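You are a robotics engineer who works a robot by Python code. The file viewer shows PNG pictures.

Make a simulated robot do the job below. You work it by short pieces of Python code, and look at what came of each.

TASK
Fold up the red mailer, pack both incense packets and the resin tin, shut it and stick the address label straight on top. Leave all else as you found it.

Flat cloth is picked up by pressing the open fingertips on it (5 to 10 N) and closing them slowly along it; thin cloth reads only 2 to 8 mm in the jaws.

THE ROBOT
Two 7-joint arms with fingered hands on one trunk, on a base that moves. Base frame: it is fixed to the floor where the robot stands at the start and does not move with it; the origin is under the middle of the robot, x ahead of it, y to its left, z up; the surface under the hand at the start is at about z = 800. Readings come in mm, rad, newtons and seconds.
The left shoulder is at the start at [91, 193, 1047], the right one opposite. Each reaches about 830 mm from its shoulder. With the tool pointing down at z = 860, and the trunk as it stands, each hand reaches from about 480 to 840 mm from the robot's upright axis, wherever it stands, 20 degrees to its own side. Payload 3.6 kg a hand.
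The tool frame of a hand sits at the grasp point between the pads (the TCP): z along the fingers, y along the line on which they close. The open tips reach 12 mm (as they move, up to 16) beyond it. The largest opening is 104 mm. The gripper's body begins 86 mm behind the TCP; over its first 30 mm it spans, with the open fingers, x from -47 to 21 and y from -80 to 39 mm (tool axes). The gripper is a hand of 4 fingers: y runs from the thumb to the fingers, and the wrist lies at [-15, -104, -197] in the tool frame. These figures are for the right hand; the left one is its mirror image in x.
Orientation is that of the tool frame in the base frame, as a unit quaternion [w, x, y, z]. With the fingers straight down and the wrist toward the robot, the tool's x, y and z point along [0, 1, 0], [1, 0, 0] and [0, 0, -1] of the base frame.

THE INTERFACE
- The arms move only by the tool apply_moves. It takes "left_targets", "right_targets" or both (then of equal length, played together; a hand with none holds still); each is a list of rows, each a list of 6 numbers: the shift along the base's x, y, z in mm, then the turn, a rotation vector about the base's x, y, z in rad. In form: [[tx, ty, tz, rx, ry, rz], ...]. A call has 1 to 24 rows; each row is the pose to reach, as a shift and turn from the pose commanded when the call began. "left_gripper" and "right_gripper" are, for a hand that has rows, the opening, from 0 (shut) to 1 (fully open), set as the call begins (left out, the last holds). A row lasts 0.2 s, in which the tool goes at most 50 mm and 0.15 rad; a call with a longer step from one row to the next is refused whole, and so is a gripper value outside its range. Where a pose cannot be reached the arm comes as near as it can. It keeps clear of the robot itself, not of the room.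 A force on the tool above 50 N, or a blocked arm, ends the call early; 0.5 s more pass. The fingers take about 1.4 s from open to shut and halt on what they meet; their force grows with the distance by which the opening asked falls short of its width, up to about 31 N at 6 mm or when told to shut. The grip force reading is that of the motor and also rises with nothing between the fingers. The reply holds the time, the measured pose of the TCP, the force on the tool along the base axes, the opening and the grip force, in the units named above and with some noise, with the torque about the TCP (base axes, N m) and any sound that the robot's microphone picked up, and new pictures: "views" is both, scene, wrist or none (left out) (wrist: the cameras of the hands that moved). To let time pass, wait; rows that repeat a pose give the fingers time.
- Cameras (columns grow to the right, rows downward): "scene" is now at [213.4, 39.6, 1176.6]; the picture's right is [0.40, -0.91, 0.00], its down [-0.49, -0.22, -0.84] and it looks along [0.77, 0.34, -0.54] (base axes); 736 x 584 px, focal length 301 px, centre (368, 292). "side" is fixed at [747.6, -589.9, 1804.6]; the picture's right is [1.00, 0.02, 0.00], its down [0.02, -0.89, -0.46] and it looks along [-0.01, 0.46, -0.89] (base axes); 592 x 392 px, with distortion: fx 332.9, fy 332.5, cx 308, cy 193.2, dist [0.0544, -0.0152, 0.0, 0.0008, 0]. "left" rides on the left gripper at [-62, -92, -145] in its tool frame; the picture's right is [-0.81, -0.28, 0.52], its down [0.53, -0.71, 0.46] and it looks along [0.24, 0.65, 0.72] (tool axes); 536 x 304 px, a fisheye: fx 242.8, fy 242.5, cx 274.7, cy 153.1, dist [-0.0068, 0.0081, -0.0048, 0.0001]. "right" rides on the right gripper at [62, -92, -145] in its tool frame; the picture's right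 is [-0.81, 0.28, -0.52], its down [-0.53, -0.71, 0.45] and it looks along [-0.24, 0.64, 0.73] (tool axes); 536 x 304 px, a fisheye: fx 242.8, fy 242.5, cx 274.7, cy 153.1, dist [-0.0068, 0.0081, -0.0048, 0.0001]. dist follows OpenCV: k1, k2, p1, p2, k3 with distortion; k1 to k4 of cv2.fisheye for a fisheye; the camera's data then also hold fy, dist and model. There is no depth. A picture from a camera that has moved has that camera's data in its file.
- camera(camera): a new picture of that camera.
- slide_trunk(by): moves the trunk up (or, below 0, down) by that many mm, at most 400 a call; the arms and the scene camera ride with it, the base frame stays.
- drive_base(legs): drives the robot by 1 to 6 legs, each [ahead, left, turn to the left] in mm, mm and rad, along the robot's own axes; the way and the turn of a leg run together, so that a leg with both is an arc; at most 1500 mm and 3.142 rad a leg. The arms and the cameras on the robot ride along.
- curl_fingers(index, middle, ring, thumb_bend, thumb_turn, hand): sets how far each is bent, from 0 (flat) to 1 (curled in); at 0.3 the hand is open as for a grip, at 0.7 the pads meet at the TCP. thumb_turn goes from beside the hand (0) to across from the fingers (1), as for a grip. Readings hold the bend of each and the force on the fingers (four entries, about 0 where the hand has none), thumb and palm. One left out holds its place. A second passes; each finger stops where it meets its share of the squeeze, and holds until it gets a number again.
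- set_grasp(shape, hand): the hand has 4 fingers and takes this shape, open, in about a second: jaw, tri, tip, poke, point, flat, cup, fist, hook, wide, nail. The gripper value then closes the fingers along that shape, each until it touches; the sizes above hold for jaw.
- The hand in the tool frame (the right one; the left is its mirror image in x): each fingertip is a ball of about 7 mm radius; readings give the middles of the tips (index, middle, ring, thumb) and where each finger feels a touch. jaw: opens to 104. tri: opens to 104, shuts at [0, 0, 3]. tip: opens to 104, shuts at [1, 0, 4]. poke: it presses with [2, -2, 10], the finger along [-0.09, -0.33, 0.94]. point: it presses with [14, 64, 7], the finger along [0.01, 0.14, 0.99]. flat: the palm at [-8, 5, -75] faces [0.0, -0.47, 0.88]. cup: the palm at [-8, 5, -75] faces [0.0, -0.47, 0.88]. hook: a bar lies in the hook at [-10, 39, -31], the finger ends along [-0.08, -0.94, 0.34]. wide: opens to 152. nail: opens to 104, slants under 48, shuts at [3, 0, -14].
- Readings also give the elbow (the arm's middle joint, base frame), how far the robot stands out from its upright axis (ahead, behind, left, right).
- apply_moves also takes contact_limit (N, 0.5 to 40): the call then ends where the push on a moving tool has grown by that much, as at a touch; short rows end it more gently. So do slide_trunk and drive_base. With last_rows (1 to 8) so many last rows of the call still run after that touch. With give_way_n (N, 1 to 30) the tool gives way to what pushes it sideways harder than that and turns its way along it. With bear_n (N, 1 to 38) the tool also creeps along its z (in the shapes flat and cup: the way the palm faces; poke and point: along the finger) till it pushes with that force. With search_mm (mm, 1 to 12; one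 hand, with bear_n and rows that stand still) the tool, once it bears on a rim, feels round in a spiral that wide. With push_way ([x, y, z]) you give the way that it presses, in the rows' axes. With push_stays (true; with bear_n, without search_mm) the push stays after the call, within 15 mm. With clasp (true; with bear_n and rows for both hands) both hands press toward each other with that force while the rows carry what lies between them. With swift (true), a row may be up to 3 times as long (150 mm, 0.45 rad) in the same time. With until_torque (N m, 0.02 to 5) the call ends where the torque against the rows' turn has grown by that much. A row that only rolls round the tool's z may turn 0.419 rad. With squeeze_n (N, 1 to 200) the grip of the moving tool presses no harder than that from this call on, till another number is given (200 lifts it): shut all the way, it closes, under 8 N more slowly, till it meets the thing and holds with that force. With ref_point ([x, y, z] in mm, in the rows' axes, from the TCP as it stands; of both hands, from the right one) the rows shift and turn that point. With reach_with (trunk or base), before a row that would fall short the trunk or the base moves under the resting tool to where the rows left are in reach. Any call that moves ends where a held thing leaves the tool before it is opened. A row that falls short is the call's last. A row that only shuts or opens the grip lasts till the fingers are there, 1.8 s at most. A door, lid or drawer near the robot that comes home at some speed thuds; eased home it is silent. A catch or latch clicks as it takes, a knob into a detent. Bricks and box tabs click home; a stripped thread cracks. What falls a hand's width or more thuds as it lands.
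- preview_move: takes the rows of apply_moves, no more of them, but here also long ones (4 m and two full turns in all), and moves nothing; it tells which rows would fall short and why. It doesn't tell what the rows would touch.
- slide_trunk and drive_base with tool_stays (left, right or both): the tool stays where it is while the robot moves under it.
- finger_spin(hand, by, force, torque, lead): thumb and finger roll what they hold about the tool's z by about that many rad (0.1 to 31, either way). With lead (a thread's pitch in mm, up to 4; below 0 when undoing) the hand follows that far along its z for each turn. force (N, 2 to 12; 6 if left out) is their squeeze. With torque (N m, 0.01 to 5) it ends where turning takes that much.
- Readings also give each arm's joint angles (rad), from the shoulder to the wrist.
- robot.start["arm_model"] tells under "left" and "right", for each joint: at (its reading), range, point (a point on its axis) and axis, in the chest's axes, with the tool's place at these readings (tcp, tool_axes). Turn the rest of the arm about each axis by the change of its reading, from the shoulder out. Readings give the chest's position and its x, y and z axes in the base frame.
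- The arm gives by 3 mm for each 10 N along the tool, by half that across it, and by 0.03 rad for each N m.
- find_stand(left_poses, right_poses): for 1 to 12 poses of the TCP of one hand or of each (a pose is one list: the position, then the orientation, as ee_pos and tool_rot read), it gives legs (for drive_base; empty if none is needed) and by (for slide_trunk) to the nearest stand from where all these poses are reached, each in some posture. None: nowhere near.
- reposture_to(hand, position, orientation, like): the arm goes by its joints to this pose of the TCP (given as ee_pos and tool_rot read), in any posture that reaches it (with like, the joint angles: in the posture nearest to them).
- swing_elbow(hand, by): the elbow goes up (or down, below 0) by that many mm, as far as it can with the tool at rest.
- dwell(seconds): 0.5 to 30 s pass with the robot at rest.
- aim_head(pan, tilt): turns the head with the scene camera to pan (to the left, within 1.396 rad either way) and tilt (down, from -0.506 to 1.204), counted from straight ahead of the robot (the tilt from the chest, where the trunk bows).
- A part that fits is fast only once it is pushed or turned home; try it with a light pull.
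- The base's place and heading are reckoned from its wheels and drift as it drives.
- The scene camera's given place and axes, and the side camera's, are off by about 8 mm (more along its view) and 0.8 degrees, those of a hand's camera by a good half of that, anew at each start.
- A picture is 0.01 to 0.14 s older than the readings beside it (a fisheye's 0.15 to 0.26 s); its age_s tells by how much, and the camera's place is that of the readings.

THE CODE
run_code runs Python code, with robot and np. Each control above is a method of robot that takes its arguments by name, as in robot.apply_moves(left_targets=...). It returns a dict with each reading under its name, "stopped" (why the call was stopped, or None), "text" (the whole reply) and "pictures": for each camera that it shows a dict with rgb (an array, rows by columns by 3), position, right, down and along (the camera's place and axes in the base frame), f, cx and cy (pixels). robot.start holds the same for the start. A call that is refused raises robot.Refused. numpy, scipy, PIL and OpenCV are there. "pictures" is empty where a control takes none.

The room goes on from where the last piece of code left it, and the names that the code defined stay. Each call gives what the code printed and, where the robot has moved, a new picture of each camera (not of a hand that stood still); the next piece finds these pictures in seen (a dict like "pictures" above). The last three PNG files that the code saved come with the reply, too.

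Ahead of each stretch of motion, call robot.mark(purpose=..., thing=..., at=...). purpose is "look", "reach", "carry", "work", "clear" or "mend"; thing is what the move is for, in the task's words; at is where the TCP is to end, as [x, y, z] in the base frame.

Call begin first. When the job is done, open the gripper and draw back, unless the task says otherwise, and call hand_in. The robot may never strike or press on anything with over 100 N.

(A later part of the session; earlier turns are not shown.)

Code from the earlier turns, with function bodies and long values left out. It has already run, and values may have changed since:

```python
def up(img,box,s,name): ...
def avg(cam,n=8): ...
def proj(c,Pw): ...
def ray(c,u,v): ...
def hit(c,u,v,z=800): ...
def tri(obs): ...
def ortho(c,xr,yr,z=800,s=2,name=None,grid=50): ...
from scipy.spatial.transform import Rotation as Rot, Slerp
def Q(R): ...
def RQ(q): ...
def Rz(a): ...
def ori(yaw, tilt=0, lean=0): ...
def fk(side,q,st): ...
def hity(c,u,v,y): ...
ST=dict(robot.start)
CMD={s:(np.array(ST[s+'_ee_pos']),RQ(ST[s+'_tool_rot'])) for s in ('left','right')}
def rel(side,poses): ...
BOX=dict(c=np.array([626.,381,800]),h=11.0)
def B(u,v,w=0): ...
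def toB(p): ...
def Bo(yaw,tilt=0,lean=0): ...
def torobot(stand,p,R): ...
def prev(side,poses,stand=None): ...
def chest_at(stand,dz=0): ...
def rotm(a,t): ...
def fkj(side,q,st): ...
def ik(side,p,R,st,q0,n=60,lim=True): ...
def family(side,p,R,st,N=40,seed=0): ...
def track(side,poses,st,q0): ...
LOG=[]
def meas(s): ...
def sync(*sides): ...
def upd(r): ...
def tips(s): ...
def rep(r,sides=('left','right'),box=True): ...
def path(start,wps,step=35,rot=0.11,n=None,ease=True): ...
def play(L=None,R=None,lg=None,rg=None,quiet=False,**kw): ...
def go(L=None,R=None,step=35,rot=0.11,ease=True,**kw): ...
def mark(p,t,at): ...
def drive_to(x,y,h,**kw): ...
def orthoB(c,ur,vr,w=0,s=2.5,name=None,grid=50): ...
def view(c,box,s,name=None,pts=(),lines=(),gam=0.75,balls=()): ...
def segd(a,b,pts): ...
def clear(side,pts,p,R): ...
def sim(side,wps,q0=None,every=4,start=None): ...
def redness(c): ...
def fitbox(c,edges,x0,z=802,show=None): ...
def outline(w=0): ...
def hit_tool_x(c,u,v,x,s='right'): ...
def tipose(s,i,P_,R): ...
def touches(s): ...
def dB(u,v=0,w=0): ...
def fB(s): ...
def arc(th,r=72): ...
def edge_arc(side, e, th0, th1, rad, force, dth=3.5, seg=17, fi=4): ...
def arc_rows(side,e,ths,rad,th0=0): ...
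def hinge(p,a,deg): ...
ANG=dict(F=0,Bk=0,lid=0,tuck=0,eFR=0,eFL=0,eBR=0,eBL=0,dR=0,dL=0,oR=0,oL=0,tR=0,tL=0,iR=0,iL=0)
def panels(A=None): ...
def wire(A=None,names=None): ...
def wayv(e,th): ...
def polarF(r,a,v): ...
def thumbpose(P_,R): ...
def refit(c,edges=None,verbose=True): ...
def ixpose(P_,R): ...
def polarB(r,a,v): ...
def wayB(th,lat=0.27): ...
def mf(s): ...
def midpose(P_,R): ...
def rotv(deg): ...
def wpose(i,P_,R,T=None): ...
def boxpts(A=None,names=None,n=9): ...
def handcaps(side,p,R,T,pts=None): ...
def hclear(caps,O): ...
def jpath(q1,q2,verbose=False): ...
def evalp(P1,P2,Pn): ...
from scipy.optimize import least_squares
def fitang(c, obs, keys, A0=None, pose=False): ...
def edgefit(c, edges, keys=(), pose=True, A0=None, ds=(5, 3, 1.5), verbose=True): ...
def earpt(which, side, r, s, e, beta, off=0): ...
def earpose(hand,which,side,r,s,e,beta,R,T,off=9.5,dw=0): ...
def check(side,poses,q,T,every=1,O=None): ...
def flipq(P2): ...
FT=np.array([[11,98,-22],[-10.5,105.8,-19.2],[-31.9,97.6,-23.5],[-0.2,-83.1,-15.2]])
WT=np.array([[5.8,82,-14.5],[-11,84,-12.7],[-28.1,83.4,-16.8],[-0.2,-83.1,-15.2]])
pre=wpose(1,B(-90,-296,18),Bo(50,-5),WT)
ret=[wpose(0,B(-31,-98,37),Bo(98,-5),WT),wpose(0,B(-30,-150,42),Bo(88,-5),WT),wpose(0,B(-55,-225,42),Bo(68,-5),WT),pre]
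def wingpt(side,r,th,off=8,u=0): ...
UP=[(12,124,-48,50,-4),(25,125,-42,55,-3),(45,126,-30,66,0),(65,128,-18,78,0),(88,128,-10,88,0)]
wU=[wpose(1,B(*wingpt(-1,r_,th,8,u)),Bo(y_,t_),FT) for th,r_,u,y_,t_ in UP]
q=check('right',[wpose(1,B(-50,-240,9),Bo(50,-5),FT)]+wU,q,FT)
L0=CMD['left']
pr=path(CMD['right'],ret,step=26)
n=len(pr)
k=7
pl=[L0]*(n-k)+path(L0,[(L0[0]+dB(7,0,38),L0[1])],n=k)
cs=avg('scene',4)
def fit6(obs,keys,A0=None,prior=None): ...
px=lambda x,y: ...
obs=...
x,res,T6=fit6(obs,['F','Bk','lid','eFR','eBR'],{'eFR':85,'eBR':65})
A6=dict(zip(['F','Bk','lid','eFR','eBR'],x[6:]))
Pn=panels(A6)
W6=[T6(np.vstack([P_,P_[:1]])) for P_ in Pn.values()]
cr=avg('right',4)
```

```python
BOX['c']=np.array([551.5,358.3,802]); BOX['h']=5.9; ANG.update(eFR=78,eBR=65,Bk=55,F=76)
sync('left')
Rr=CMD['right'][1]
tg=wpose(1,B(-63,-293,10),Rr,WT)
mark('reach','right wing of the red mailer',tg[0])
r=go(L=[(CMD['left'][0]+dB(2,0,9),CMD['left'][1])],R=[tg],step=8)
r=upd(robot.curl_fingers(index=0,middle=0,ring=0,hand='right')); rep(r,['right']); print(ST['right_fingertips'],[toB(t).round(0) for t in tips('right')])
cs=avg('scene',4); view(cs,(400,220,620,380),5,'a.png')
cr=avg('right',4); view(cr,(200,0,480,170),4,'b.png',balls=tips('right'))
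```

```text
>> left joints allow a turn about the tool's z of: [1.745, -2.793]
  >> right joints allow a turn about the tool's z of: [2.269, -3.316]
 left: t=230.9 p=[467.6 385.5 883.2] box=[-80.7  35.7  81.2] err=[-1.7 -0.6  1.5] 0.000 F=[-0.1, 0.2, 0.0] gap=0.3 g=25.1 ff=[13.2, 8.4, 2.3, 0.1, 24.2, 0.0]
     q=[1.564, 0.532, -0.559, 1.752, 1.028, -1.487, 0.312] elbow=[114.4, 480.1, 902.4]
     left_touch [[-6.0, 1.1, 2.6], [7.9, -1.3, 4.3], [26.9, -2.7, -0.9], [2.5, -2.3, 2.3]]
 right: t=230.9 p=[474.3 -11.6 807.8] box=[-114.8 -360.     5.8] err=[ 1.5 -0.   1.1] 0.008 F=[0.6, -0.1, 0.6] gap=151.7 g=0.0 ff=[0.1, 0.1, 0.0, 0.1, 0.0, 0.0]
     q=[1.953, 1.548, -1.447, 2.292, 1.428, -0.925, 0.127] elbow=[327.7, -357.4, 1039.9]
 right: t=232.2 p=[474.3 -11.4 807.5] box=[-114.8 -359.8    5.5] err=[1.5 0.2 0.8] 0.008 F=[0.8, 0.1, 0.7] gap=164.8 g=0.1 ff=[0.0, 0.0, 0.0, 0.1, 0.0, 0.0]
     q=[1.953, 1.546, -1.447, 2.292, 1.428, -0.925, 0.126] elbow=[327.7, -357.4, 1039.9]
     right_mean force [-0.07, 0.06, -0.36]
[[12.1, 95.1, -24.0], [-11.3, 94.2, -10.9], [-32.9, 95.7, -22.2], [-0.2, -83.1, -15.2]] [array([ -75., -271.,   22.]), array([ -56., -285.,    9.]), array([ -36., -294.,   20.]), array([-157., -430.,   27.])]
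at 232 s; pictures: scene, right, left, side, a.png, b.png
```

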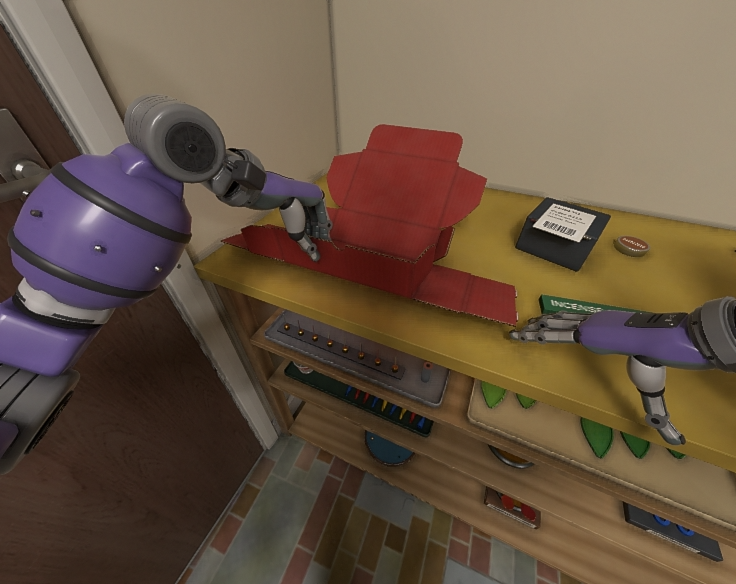

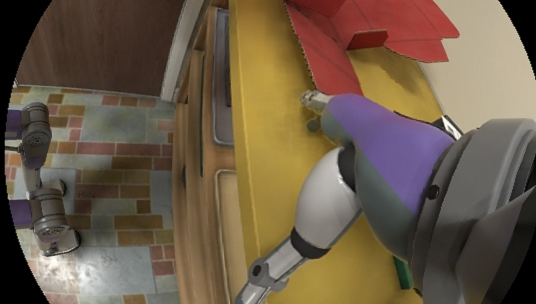

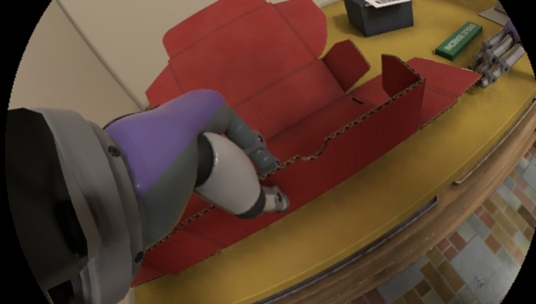

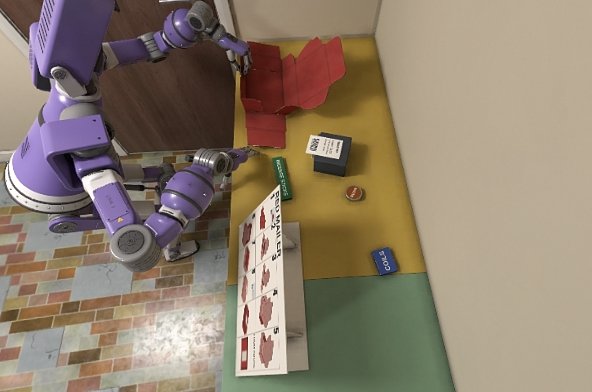

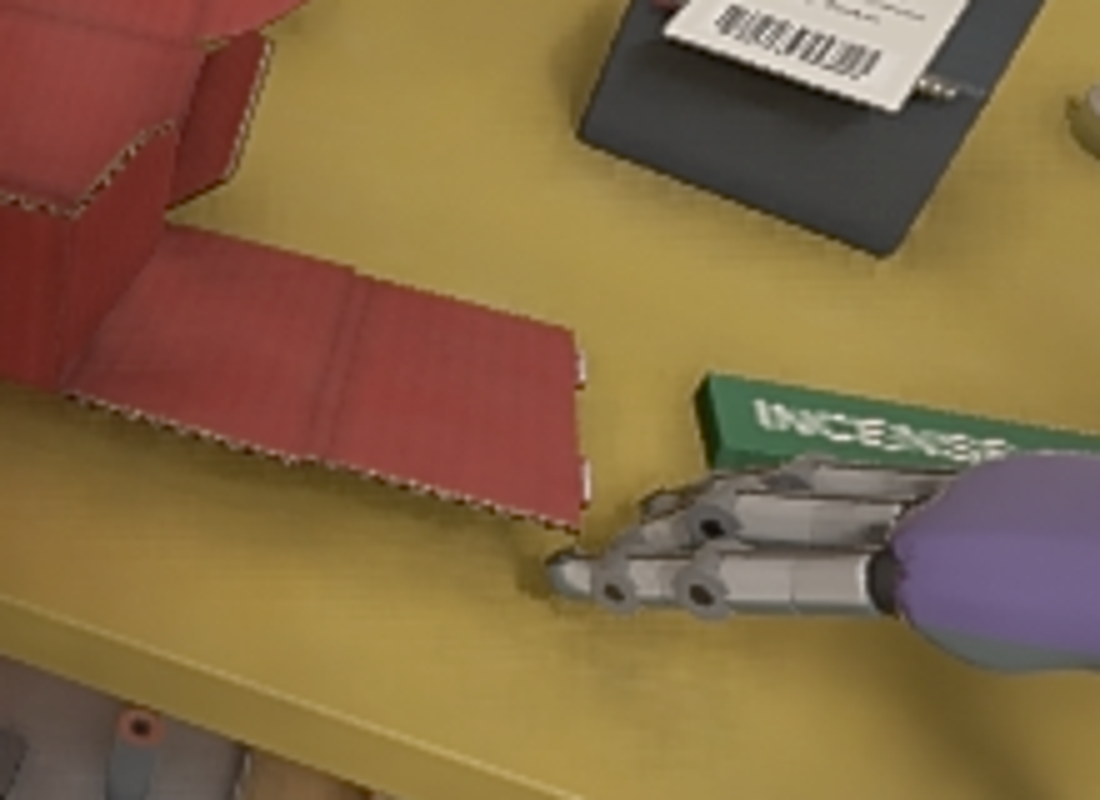

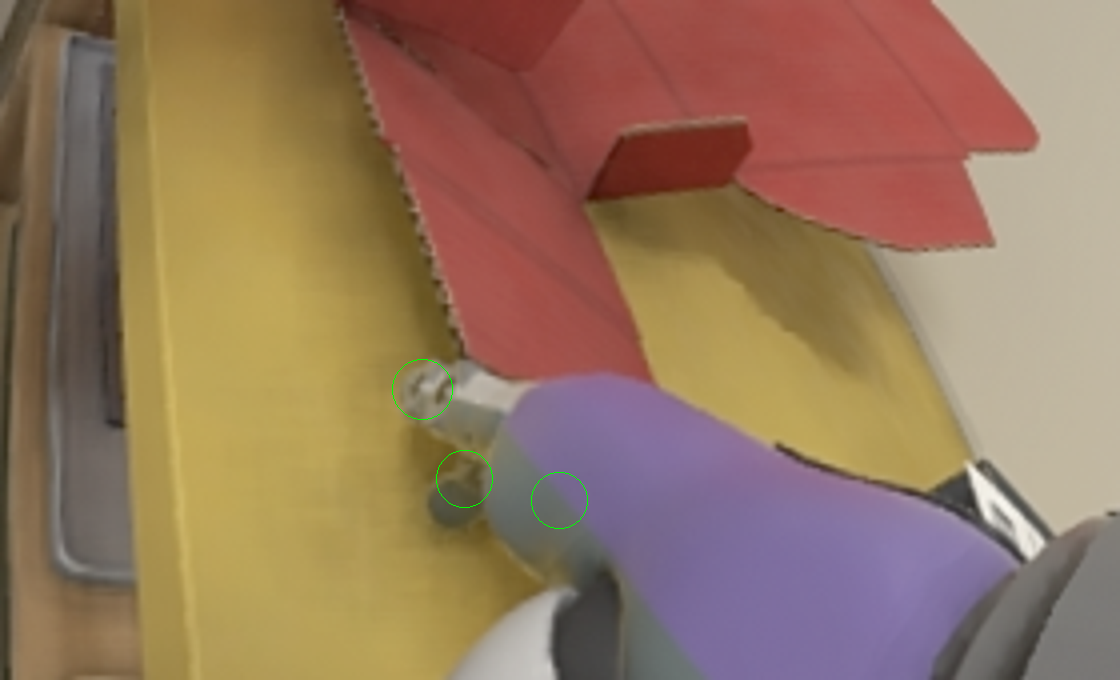

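```python
r=robot.camera(camera='right'); print(r['text'][:600]); print([k for k in r])
cr=avg('right',3); view(cr,(200,0,480,170),4,'b.png',balls=tips('right'))
cs=avg('scene',4); view(cs,(200,80,600,400),2.8,'a.png')
```

```text
taken
['stopped', 'text', 'taken', 'pictures']
at 232 s; pictures: b.png, a.png
```

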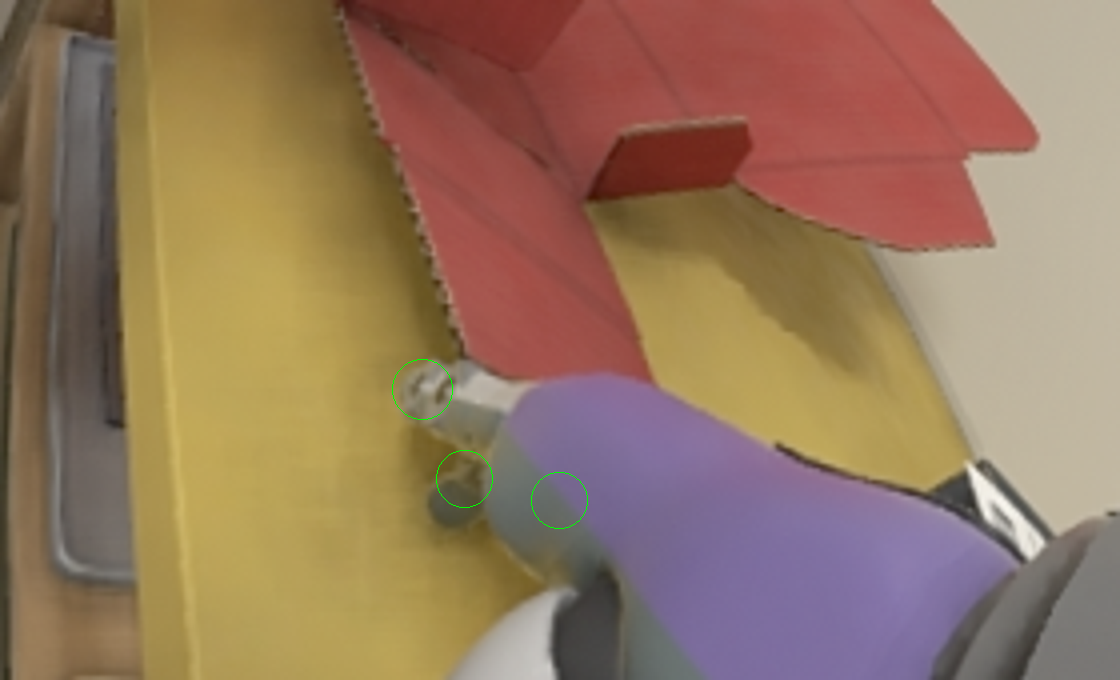

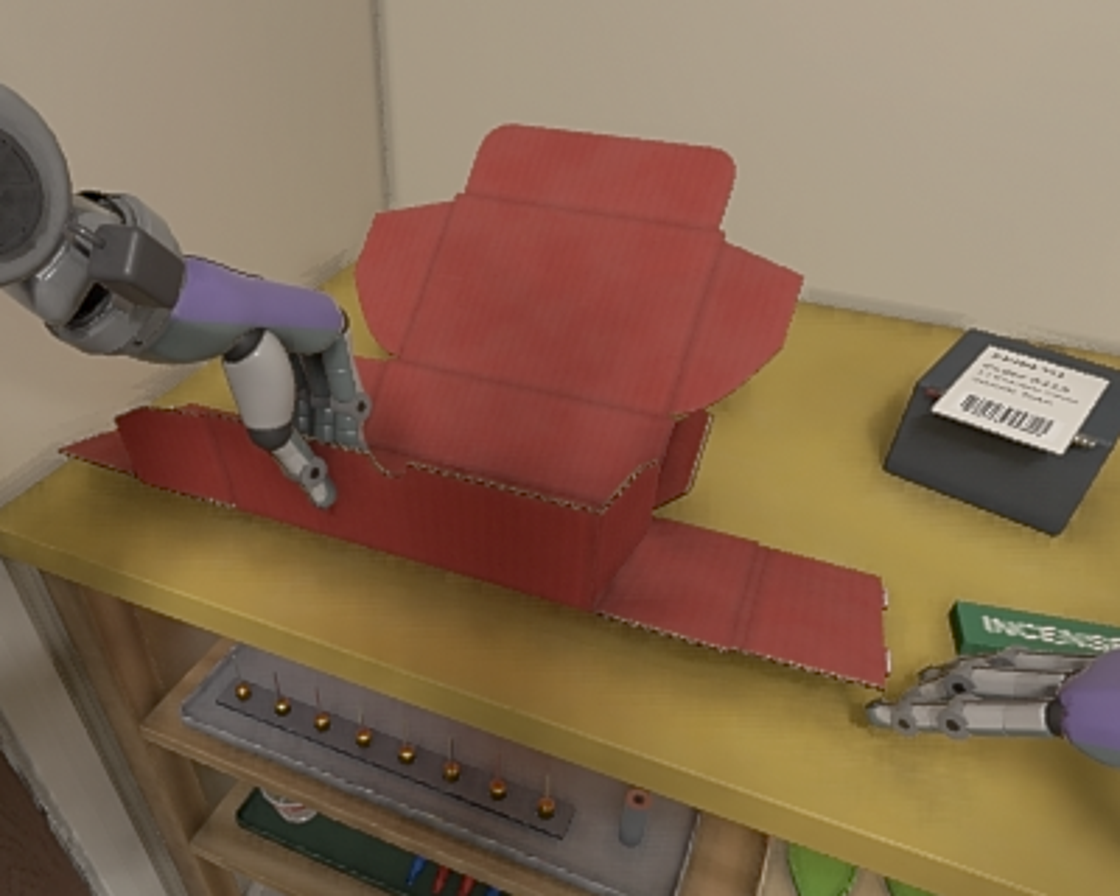

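```python
print(LOG[-1])
obs=[(cs,'iR',1,px(884,687)),(cs,'iR',2,px(882,577)),(cs,'iL',1,px(58,451)),(cs,'F',1,px(603,510)),(cs,'lid',2,px(458,194)),(cs,'lid',1,px(724,231)),(cs,'dL',5,px(377,214)),(cs,'dR',5,px(803,276)),(cs,'base',0,px(598,608)),(cs,'eFR',3,px(658,462)),(cs,'eBR',3,px(711,420))]
x,res,T6=fit6(obs,['F','Bk','lid','eFR','eBR']); print(x,res)
Pn=panels(dict(zip(['F','Bk','lid','eFR','eBR'],x[6:]))); print(T6(Pn['iR'])); print(tips('right'))
```

```text
time: 232.2
left_ee_pos: [467.6, 385.6, 883.0]
left_tool_rot: [0.095, 0.711, 0.695, -0.047]
left_contact_force: [-0.3, -0.6, -0.7]
left_mean force: [-0.08, -0.21, 0.12]
left_wrist_torque: [-0.05, -0.01, -0.04]
left_finger_gap: 0.3
left_gripper_force: 24.8
left_shape: jaw
left_bend: [0.71, 0.71, 0.72, 0.7, 1.0]
left_finger forces: [13.3, 9.1, 2.6, 0.1, 24.8, 0.1]
left_fingertips: [[-5.0, 4.7, 3.9], [12.8, 2.9, 2.3], [26.8, 2.2, -2.0], [0.9, -6.7, 3.3]]
left_touch: [[-4.9, 1.0, 3.0], [11.9, -1.6, 3.2], [26.1, -2.9, -2.1], [1.7, -2.6, 2.7]]
left_joint angles: [1.564, 0.532, -0.559, 1.752, 1.028, -1.485, 0.311]
left_elbow: [114.4, 480.1, 902.4]
right_ee_pos: [474.3, -11.4, 807.5]
right_tool_rot: [-0.011, 0.218, 0.975, -0.039]
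right_contact_force: [0.8, 0.1, 0.7]
right_mean force: [-0.07, 0.06, -0.36]
right_wrist_torque: [0.0, -0.01, -0.01]
right_finger_gap: 164.8
right_gripper_force: 0.1
right_shape: fingers
right_bend: [0.0, 0.09, 0.02, 0.0, 1.0]
right_finger forces: [0.0, 0.0, 0.0, 0.1, 0.0, 0.0]
right_fingertips: [[12.1, 95.1, -24.0], [-11.3, 94.2, -10.9], [-32.9, 95.7, -22.2], [-0.2, -83.1, -15.2]]
right_joint angles: [1.953, 1.546, -1.447, 2.292, 1.428, -0.925, 0.126]
right_elbow: [327.7, -357.4, 1039.9]
trunk travel left (down, up): [-274.0, 262.0]
robot x, y, heading: [-17.6, 30.6, 0.48]
stands out: [653.0, 289.0, 414.0, 570.0]
chest position: [48.3, 62.7, 1056.3]
chest axes: [[0.7198, 0.3772, -0.5827], [-0.4642, 0.8857, 0.0], [0.5161, 0.2705, 0.8127]]
head pan, tilt: [0.03, 0.75]
[551.57 357.49 819.43   5.97  14.16  -0.    71.29  58.6   -9.76  79.91  66.55] [ 0.64  0.29  0.06 -1.23  0.13  0.19 -0.58 -0.47 -0.17 -0.57  0.44  0.04 -0.34 -0.44  0.08  1.39 -0.42  0.72  0.17 -0.42  0.    0.01]
[[502.63 154.3  837.04]
 [511.73  85.88 836.55]
 [646.74  99.99 802.3 ]
 [641.49 168.82 801.81]]
[[504.63  81.24 823.78]
 [524.91  69.52 810.7 ]
 [545.53  62.48 821.74]
 [439.8  -85.35 829.37]]
at 232 s; pictures: none, as the robot has not moved
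```

```python
BOX['c']=np.array([549.3,357.3,802]); BOX['h']=5.97
FT=np.array([[12.1,95.1,-24],[-10.5,105.8,-19.2],[-32.5,97,-23.5],[-0.2,-83.1,-15.2]])
Rr=Bo(60,-3.5)
tg=wpose(1,B(-49,-251,10),Rr,FT)
mark('reach','right wing of the red mailer',tg[0])
r=go(R=[wpose(1,B(-52,-268,11),Rr,FT),tg],step=7); print(ST['right_fingertips'],[toB(t).round(0) for t in tips('right')])
cs=avg('scene',3); view(cs,(400,220,620,380),5,'a.png')
cl=avg('left',3); view(cl,(356,0,536,140),6,'b.png')
```

```text
>> right joints allow a turn about the tool's z of: [2.269, -3.491]
 right: t=233.7 p=[473.5   9.2 800.1] box=[-111.6 -338.3   -1.9] err=[-0.1 -0.1  0.8] 0.007 F=[0.9, 0.3, -0.2] gap=166.1 g=0.0 ff=[0.0, 0.1, 0.0, 0.1, 0.0, 0.0]
     q=[1.929, 1.489, -1.452, 2.286, 1.372, -0.894, 0.168] elbow=[339.9, -351.6, 1032.8]
[[11.4, 96.8, -24.7], [-9.7, 109.2, -23.7], [-32.9, 97.6, -24.3], [-0.2, -83.1, -15.2]] [array([ -72., -248.,   17.]), array([ -48., -248.,   16.]), array([ -34., -269.,   17.]), array([-152., -410.,   18.])]
at 234 s; pictures: scene, right, side, a.png, b.png
```

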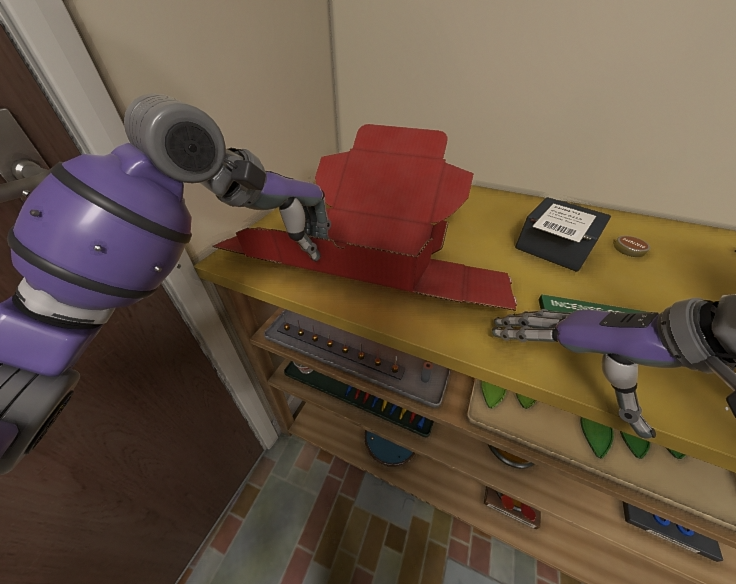

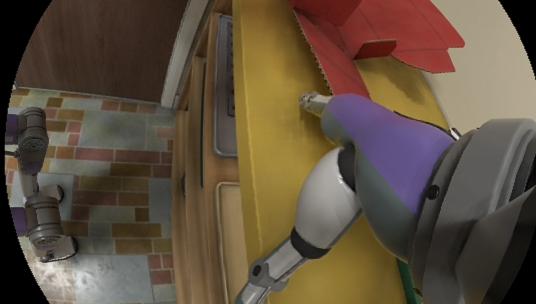

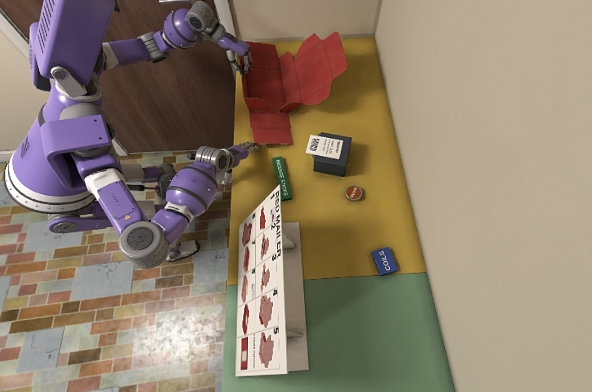

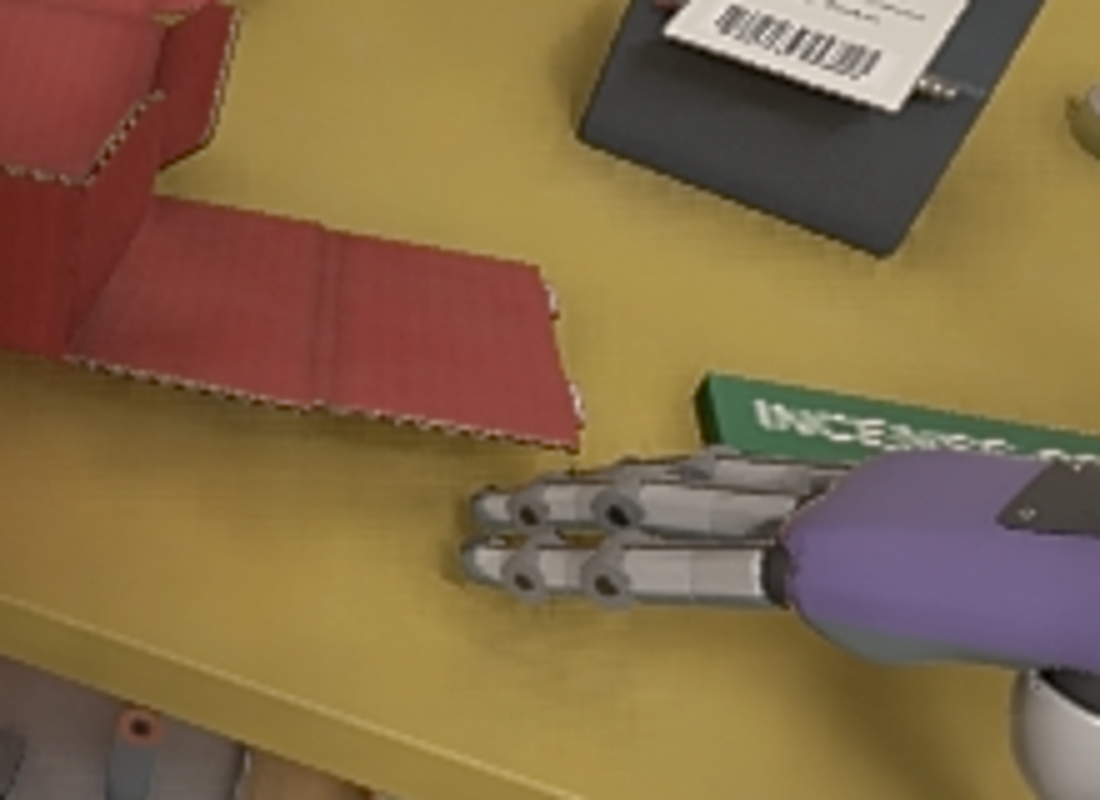

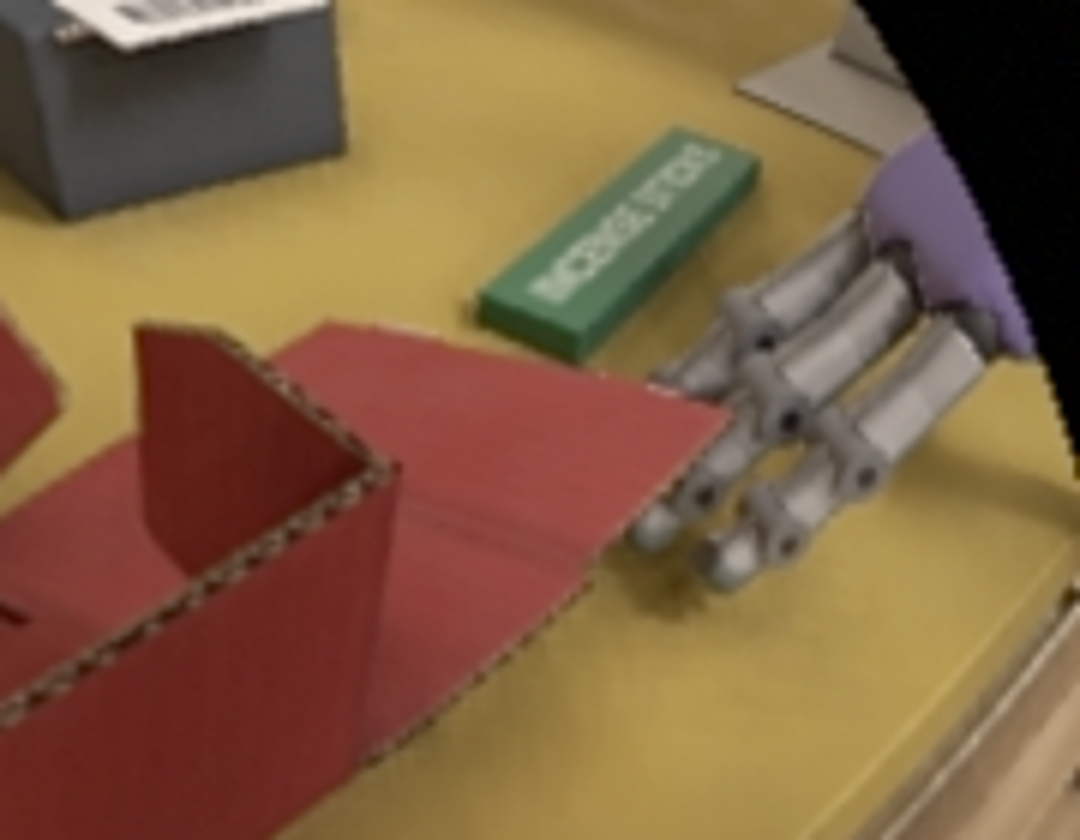

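```python
view(cs,(200,80,600,400),2.8,'a.png')
cl=avg('left',3); view(cl,(136,0,536,300),2.8,'b.png')
```

```text
at 234 s; pictures: a.png, b.png
```

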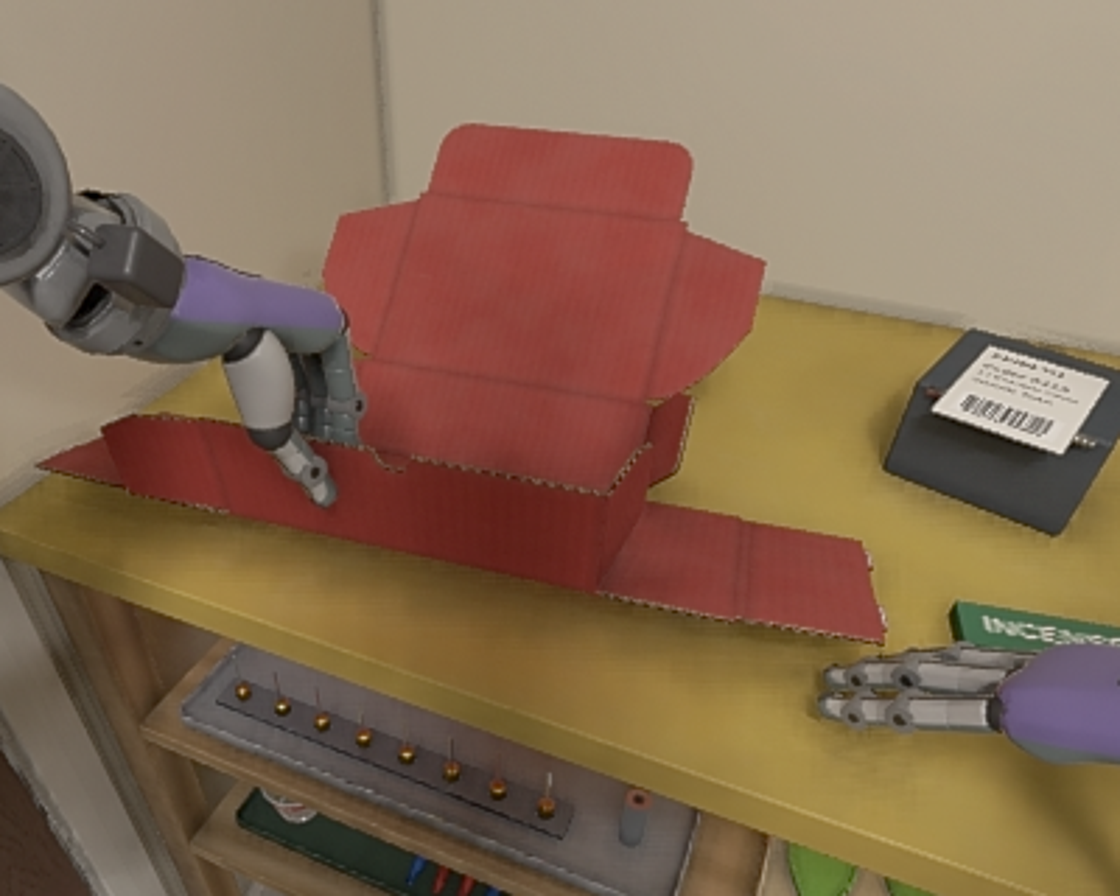

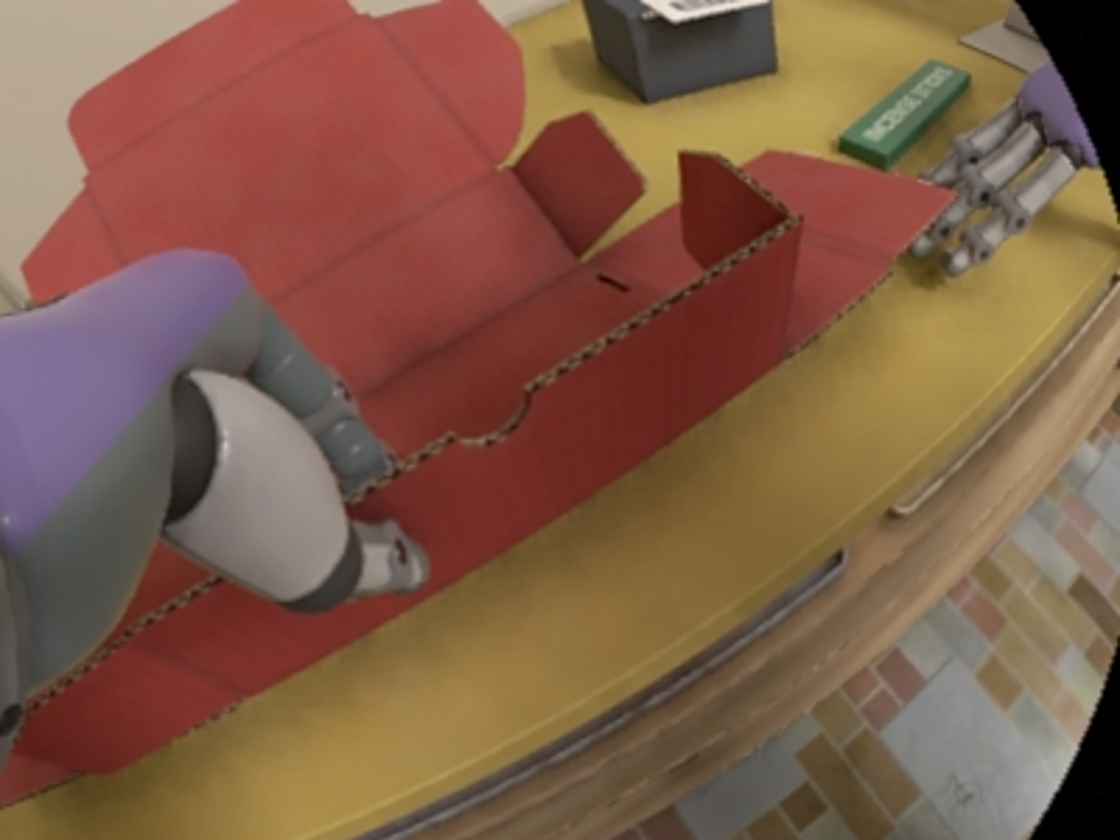

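```python
pl_=lambda x,y:(136+x/2.8-0.5,y/2.8-0.5)
obs=[(cs,'iR',1,px(883,641)),(cs,'iR',2,px(861,541)),(cs,'iL',1,px(37,466)),(cs,'F',1,px(607,492)),(cs,'lid',2,px(420,194)),(cs,'lid',1,px(686,224)),(cs,'dL',5,px(340,217)),(cs,'dR',5,px(766,263)),(cs,'base',0,px(598,591)),(cs,'eFR',3,px(650,446)),(cs,'eBR',3,px(693,402)),
(cl,'iR',1,pl_(955,194)),(cl,'iR',2,pl_(768,151)),(cl,'F',1,pl_(797,220)),(cl,'eFR',3,pl_(680,153)),(cl,'eBR',3,pl_(589,111))]
x,res,T6=fit6(obs,['F','Bk','lid','eFR','eBR']); print(x,res)
Pn=panels(dict(zip(['F','Bk','lid','eFR','eBR'],x[6:]))); print(T6(Pn['iR']),T6(Pn['iL'])); print(tips('right'))
print(tri([(cs,px(883,641)),(cl,pl_(955,194))]) if False else '')
```

```text
[546.6  365.11 822.04   9.9   13.35  -1.02  70.84  62.44 -18.12  75.91  64.42] [-0.1   5.88  1.93  1.43 -1.79  1.99 -4.46  2.31  0.58  0.39  1.25 -0.75  0.02  0.07  1.15  0.54 -1.73  2.78  1.16  1.03  0.28  2.66  0.08 -0.35 -5.58 -1.34
 -0.28 -3.41 -2.53 -3.98 -1.43 -0.46]
[[511.41 159.32 842.15]
 [525.19  91.68 842.91]
 [659.48 114.55 810.6 ]
 [649.53 182.83 808.92]] [[443.66 547.39 835.17]
 [433.72 615.68 833.48]
 [568.   638.54 801.17]
 [581.79 570.9  801.93]]
[[503.07 103.35 819.38]
 [527.35 106.02 817.59]
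 [543.85  86.03 818.74]
 [440.34 -65.92 819.94]]
at 234 s; pictures: none, as the robot has not moved
```

```python
x,res,T6=fit6(obs[:11],['F','Bk','lid','eFR','eBR']); print(x,res)
Pn=panels(dict(zip(['F','Bk','lid','eFR','eBR'],x[6:]))); print(T6(Pn['iR']),T6(Pn['iL'])); print(tips('right'))
W6=[T6(np.vstack([P_,P_[:1]])) for P_ in Pn.values()]
cd=avg('side',6); view(cd,(220,20,380,180),6,'b.png',lines=[np.array(l)+[8,13,0] for l in W6],pts=tips('right')+[8,13,0])
view(cl,(136,0,536,300),2.8,'a.png',lines=W6,balls=tips('right'))
```

```text
[555.38 366.66 819.53  11.13  13.72  -0.23  71.98  59.92 -14.32  79.58  65.91] [-0.24  1.83 -0.1  -0.72 -0.11  0.49 -0.45 -0.71  0.39  0.02 -0.03 -0.56  0.06 -0.42 -0.69  0.75  0.88 -0.04  0.33 -1.16 -0.02  0.09]
[[524.75 159.94 837.41]
 [539.97  92.61 837.21]
 [673.44 118.72 804.  ]
 [662.04 186.79 803.25]] [[448.72 546.53 835.81]
 [437.32 614.6  835.05]
 [570.79 640.72 801.84]
 [586.01 573.39 801.65]]
[[503.07 103.35 819.38]
 [527.35 106.02 817.59]
 [543.85  86.03 818.74]
 [440.34 -65.92 819.94]]
at 234 s; pictures: b.png, a.png
```

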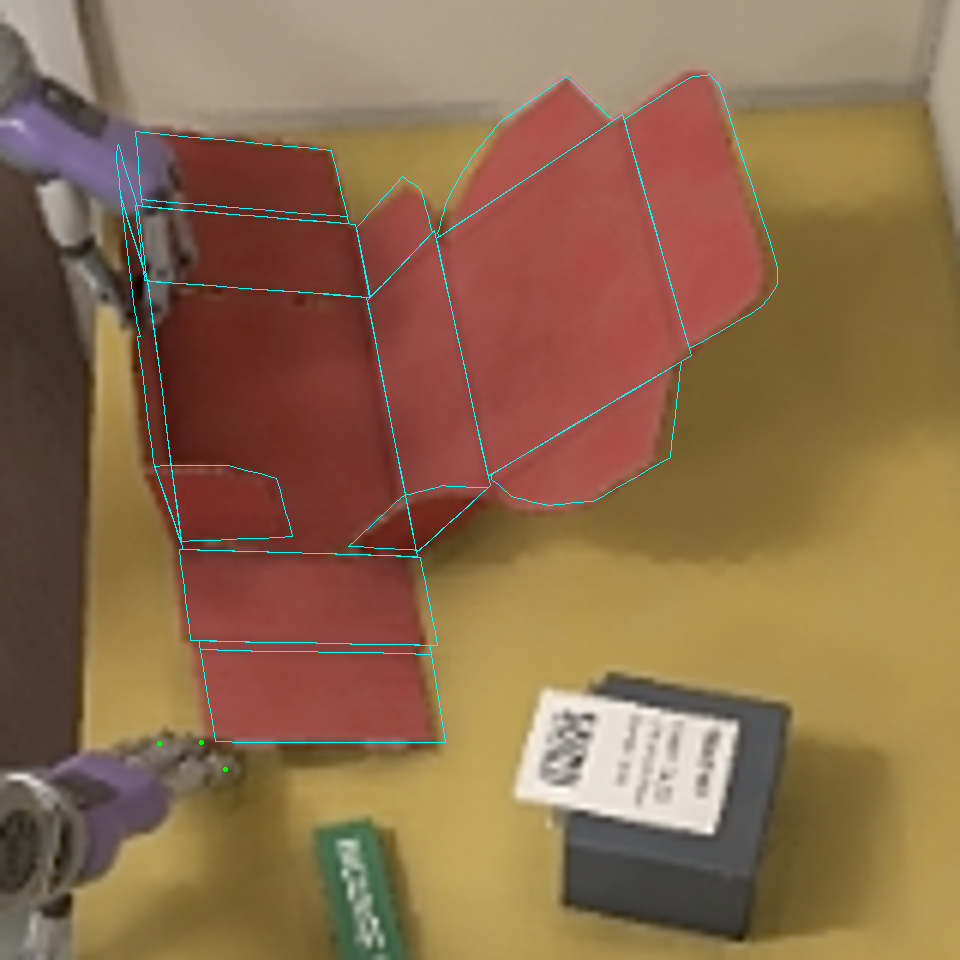

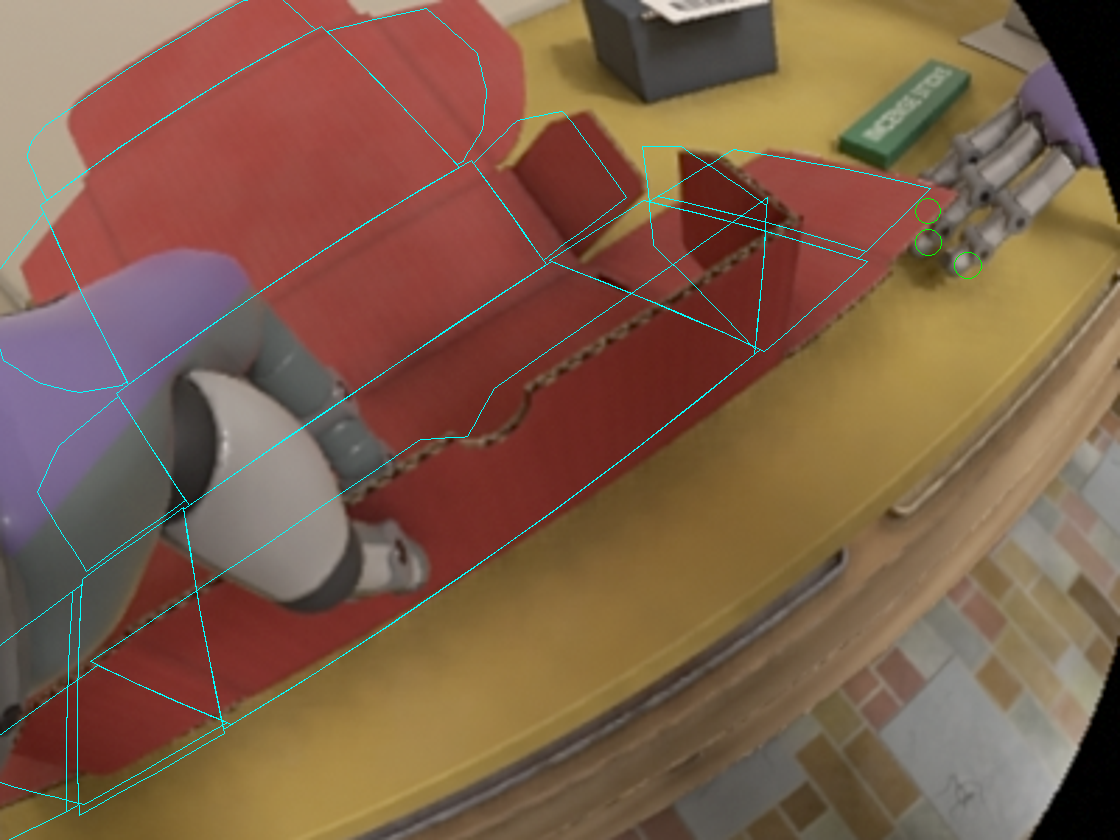

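```python
r=upd(robot.dwell(seconds=0.5)); print(ST['right_fingertips'],tips('right'),ST['right_bend'])
cs=avg('scene',4); view(cs,(200,80,600,400),2.8,'a.png',lines=W6)
cl=avg('left',3); view(cl,(136,0,536,300),2.8,'b.png',lines=W6,balls=tips('right'))
```

```text
[[11.4, 96.8, -24.7], [-10.1, 106.9, -19.1], [-32.9, 97.6, -24.3], [-0.2, -83.1, -15.2]] [[503.07 103.15 819.38]
 [526.66 103.33 813.13]
 [543.85  85.83 818.74]
 [440.34 -66.12 819.94]] [0.0, 0.0, 0.0, 0.0, 1.0]
at 234 s; pictures: scene, side, a.png, b.png
```

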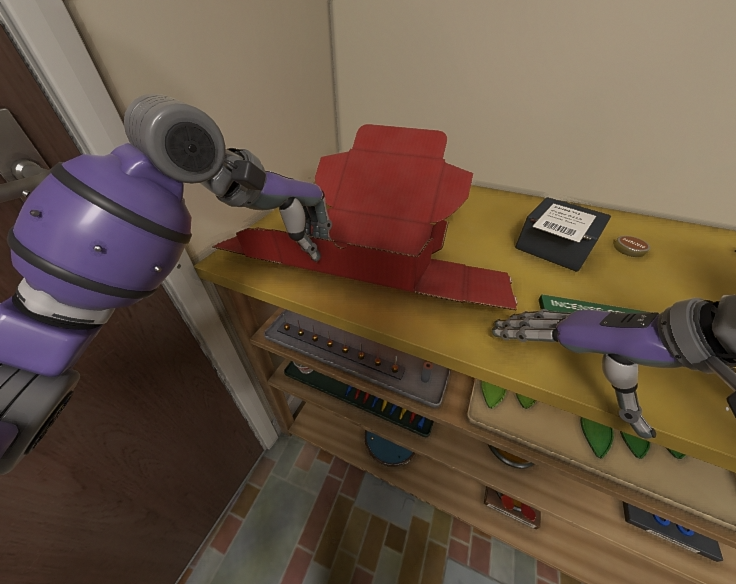

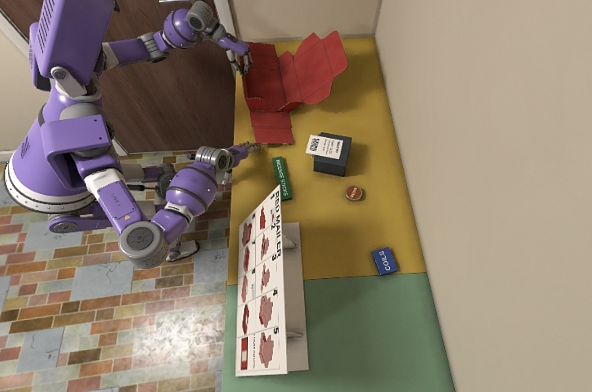

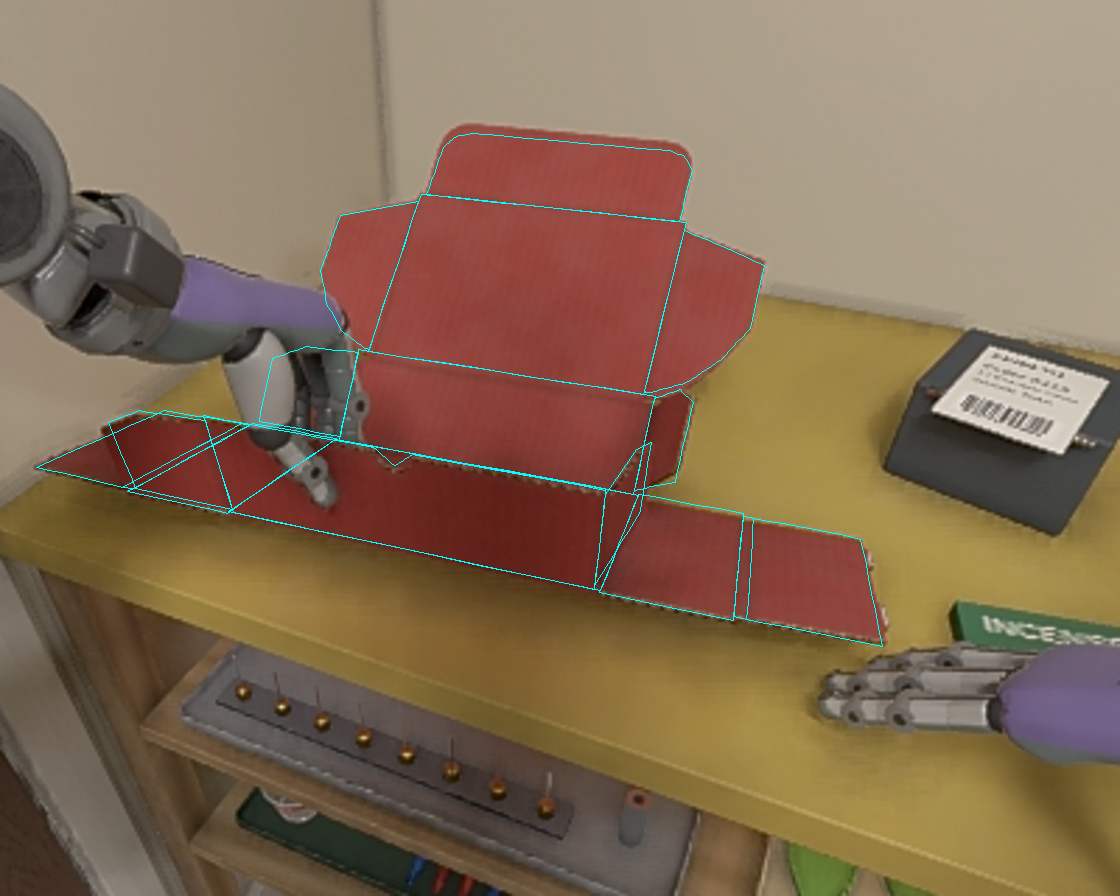

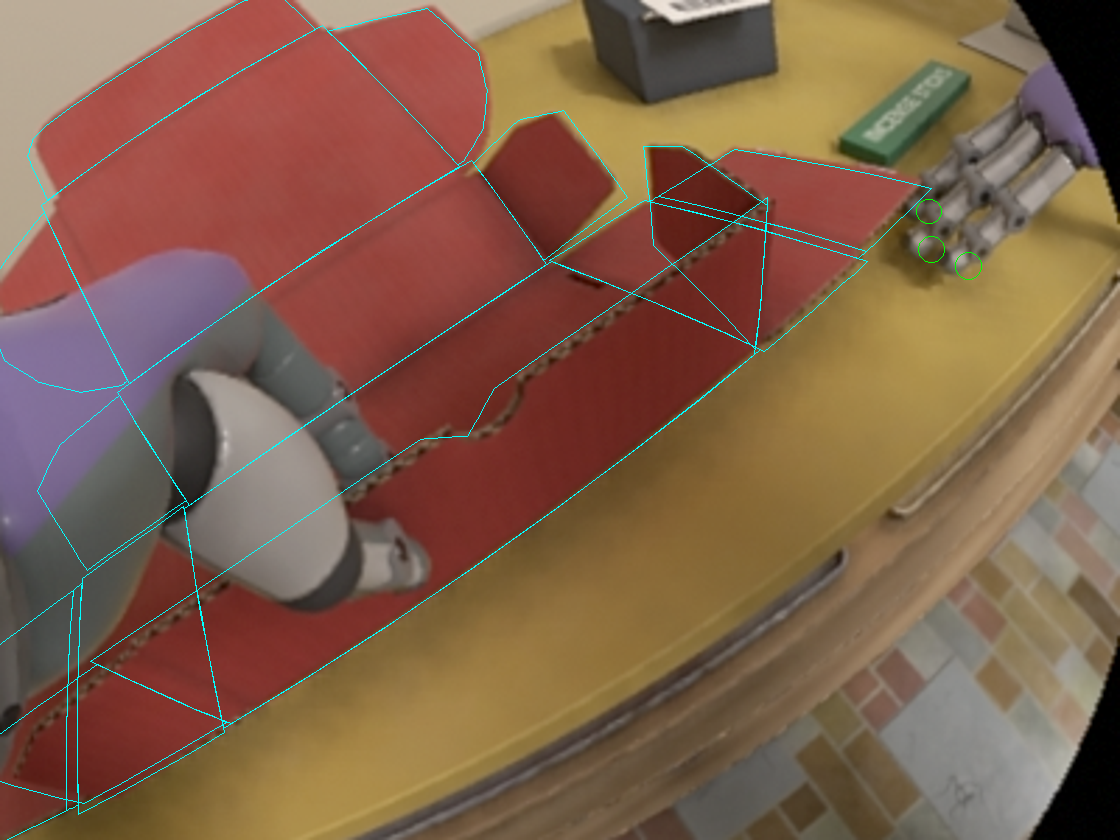

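```python
BOX['c']=np.array([553.2,366.2,802]); BOX['h']=11.1
FT=np.array([[11.6,96.5,-24.5],[-10.3,106.4,-19.2],[-32.8,97.5,-24],[-0.2,-83.1,-15.2]])
Rr=Bo(57,-3.5)
tg=wpose(1,B(-45,-256,10),Rr,FT)
mark('reach','right wing of the red mailer',tg[0])
r=go(R=[tg],step=9); print([toB(t).round(0) for t in tips('right')])
cs=avg('scene',3); view(cs,(400,220,620,380),5,'a.png',lines=W6)
cl=avg('left',3); view(cl,(356,0,536,140),6,'b.png',lines=W6)
```

```text
>> right joints allow a turn about the tool's z of: [2.618, -3.142]
 right: t=235.7 p=[509.8  10.  799.1] box=[-111.2 -341.2   -2.9] err=[ 1.1 -0.5 -0.2] 0.005 F=[-0.1, -0.3, 0.1] gap=165.9 g=0.2 ff=[0.1, 0.3, 0.0, 0.0, 0.0, 0.1]
     q=[1.976, 1.428, -1.494, 2.133, 1.475, -0.885, 0.003] elbow=[359.3, -336.8, 1032.7]
     right_touch [None, [-10.4, 90.7, -48.4], None, None]
[array([ -67., -253.,   16.]), array([ -43., -257.,   11.]), array([ -30., -276.,   15.]), array([-156., -410.,   17.])]
at 236 s; pictures: scene, right, side, a.png, b.png
```

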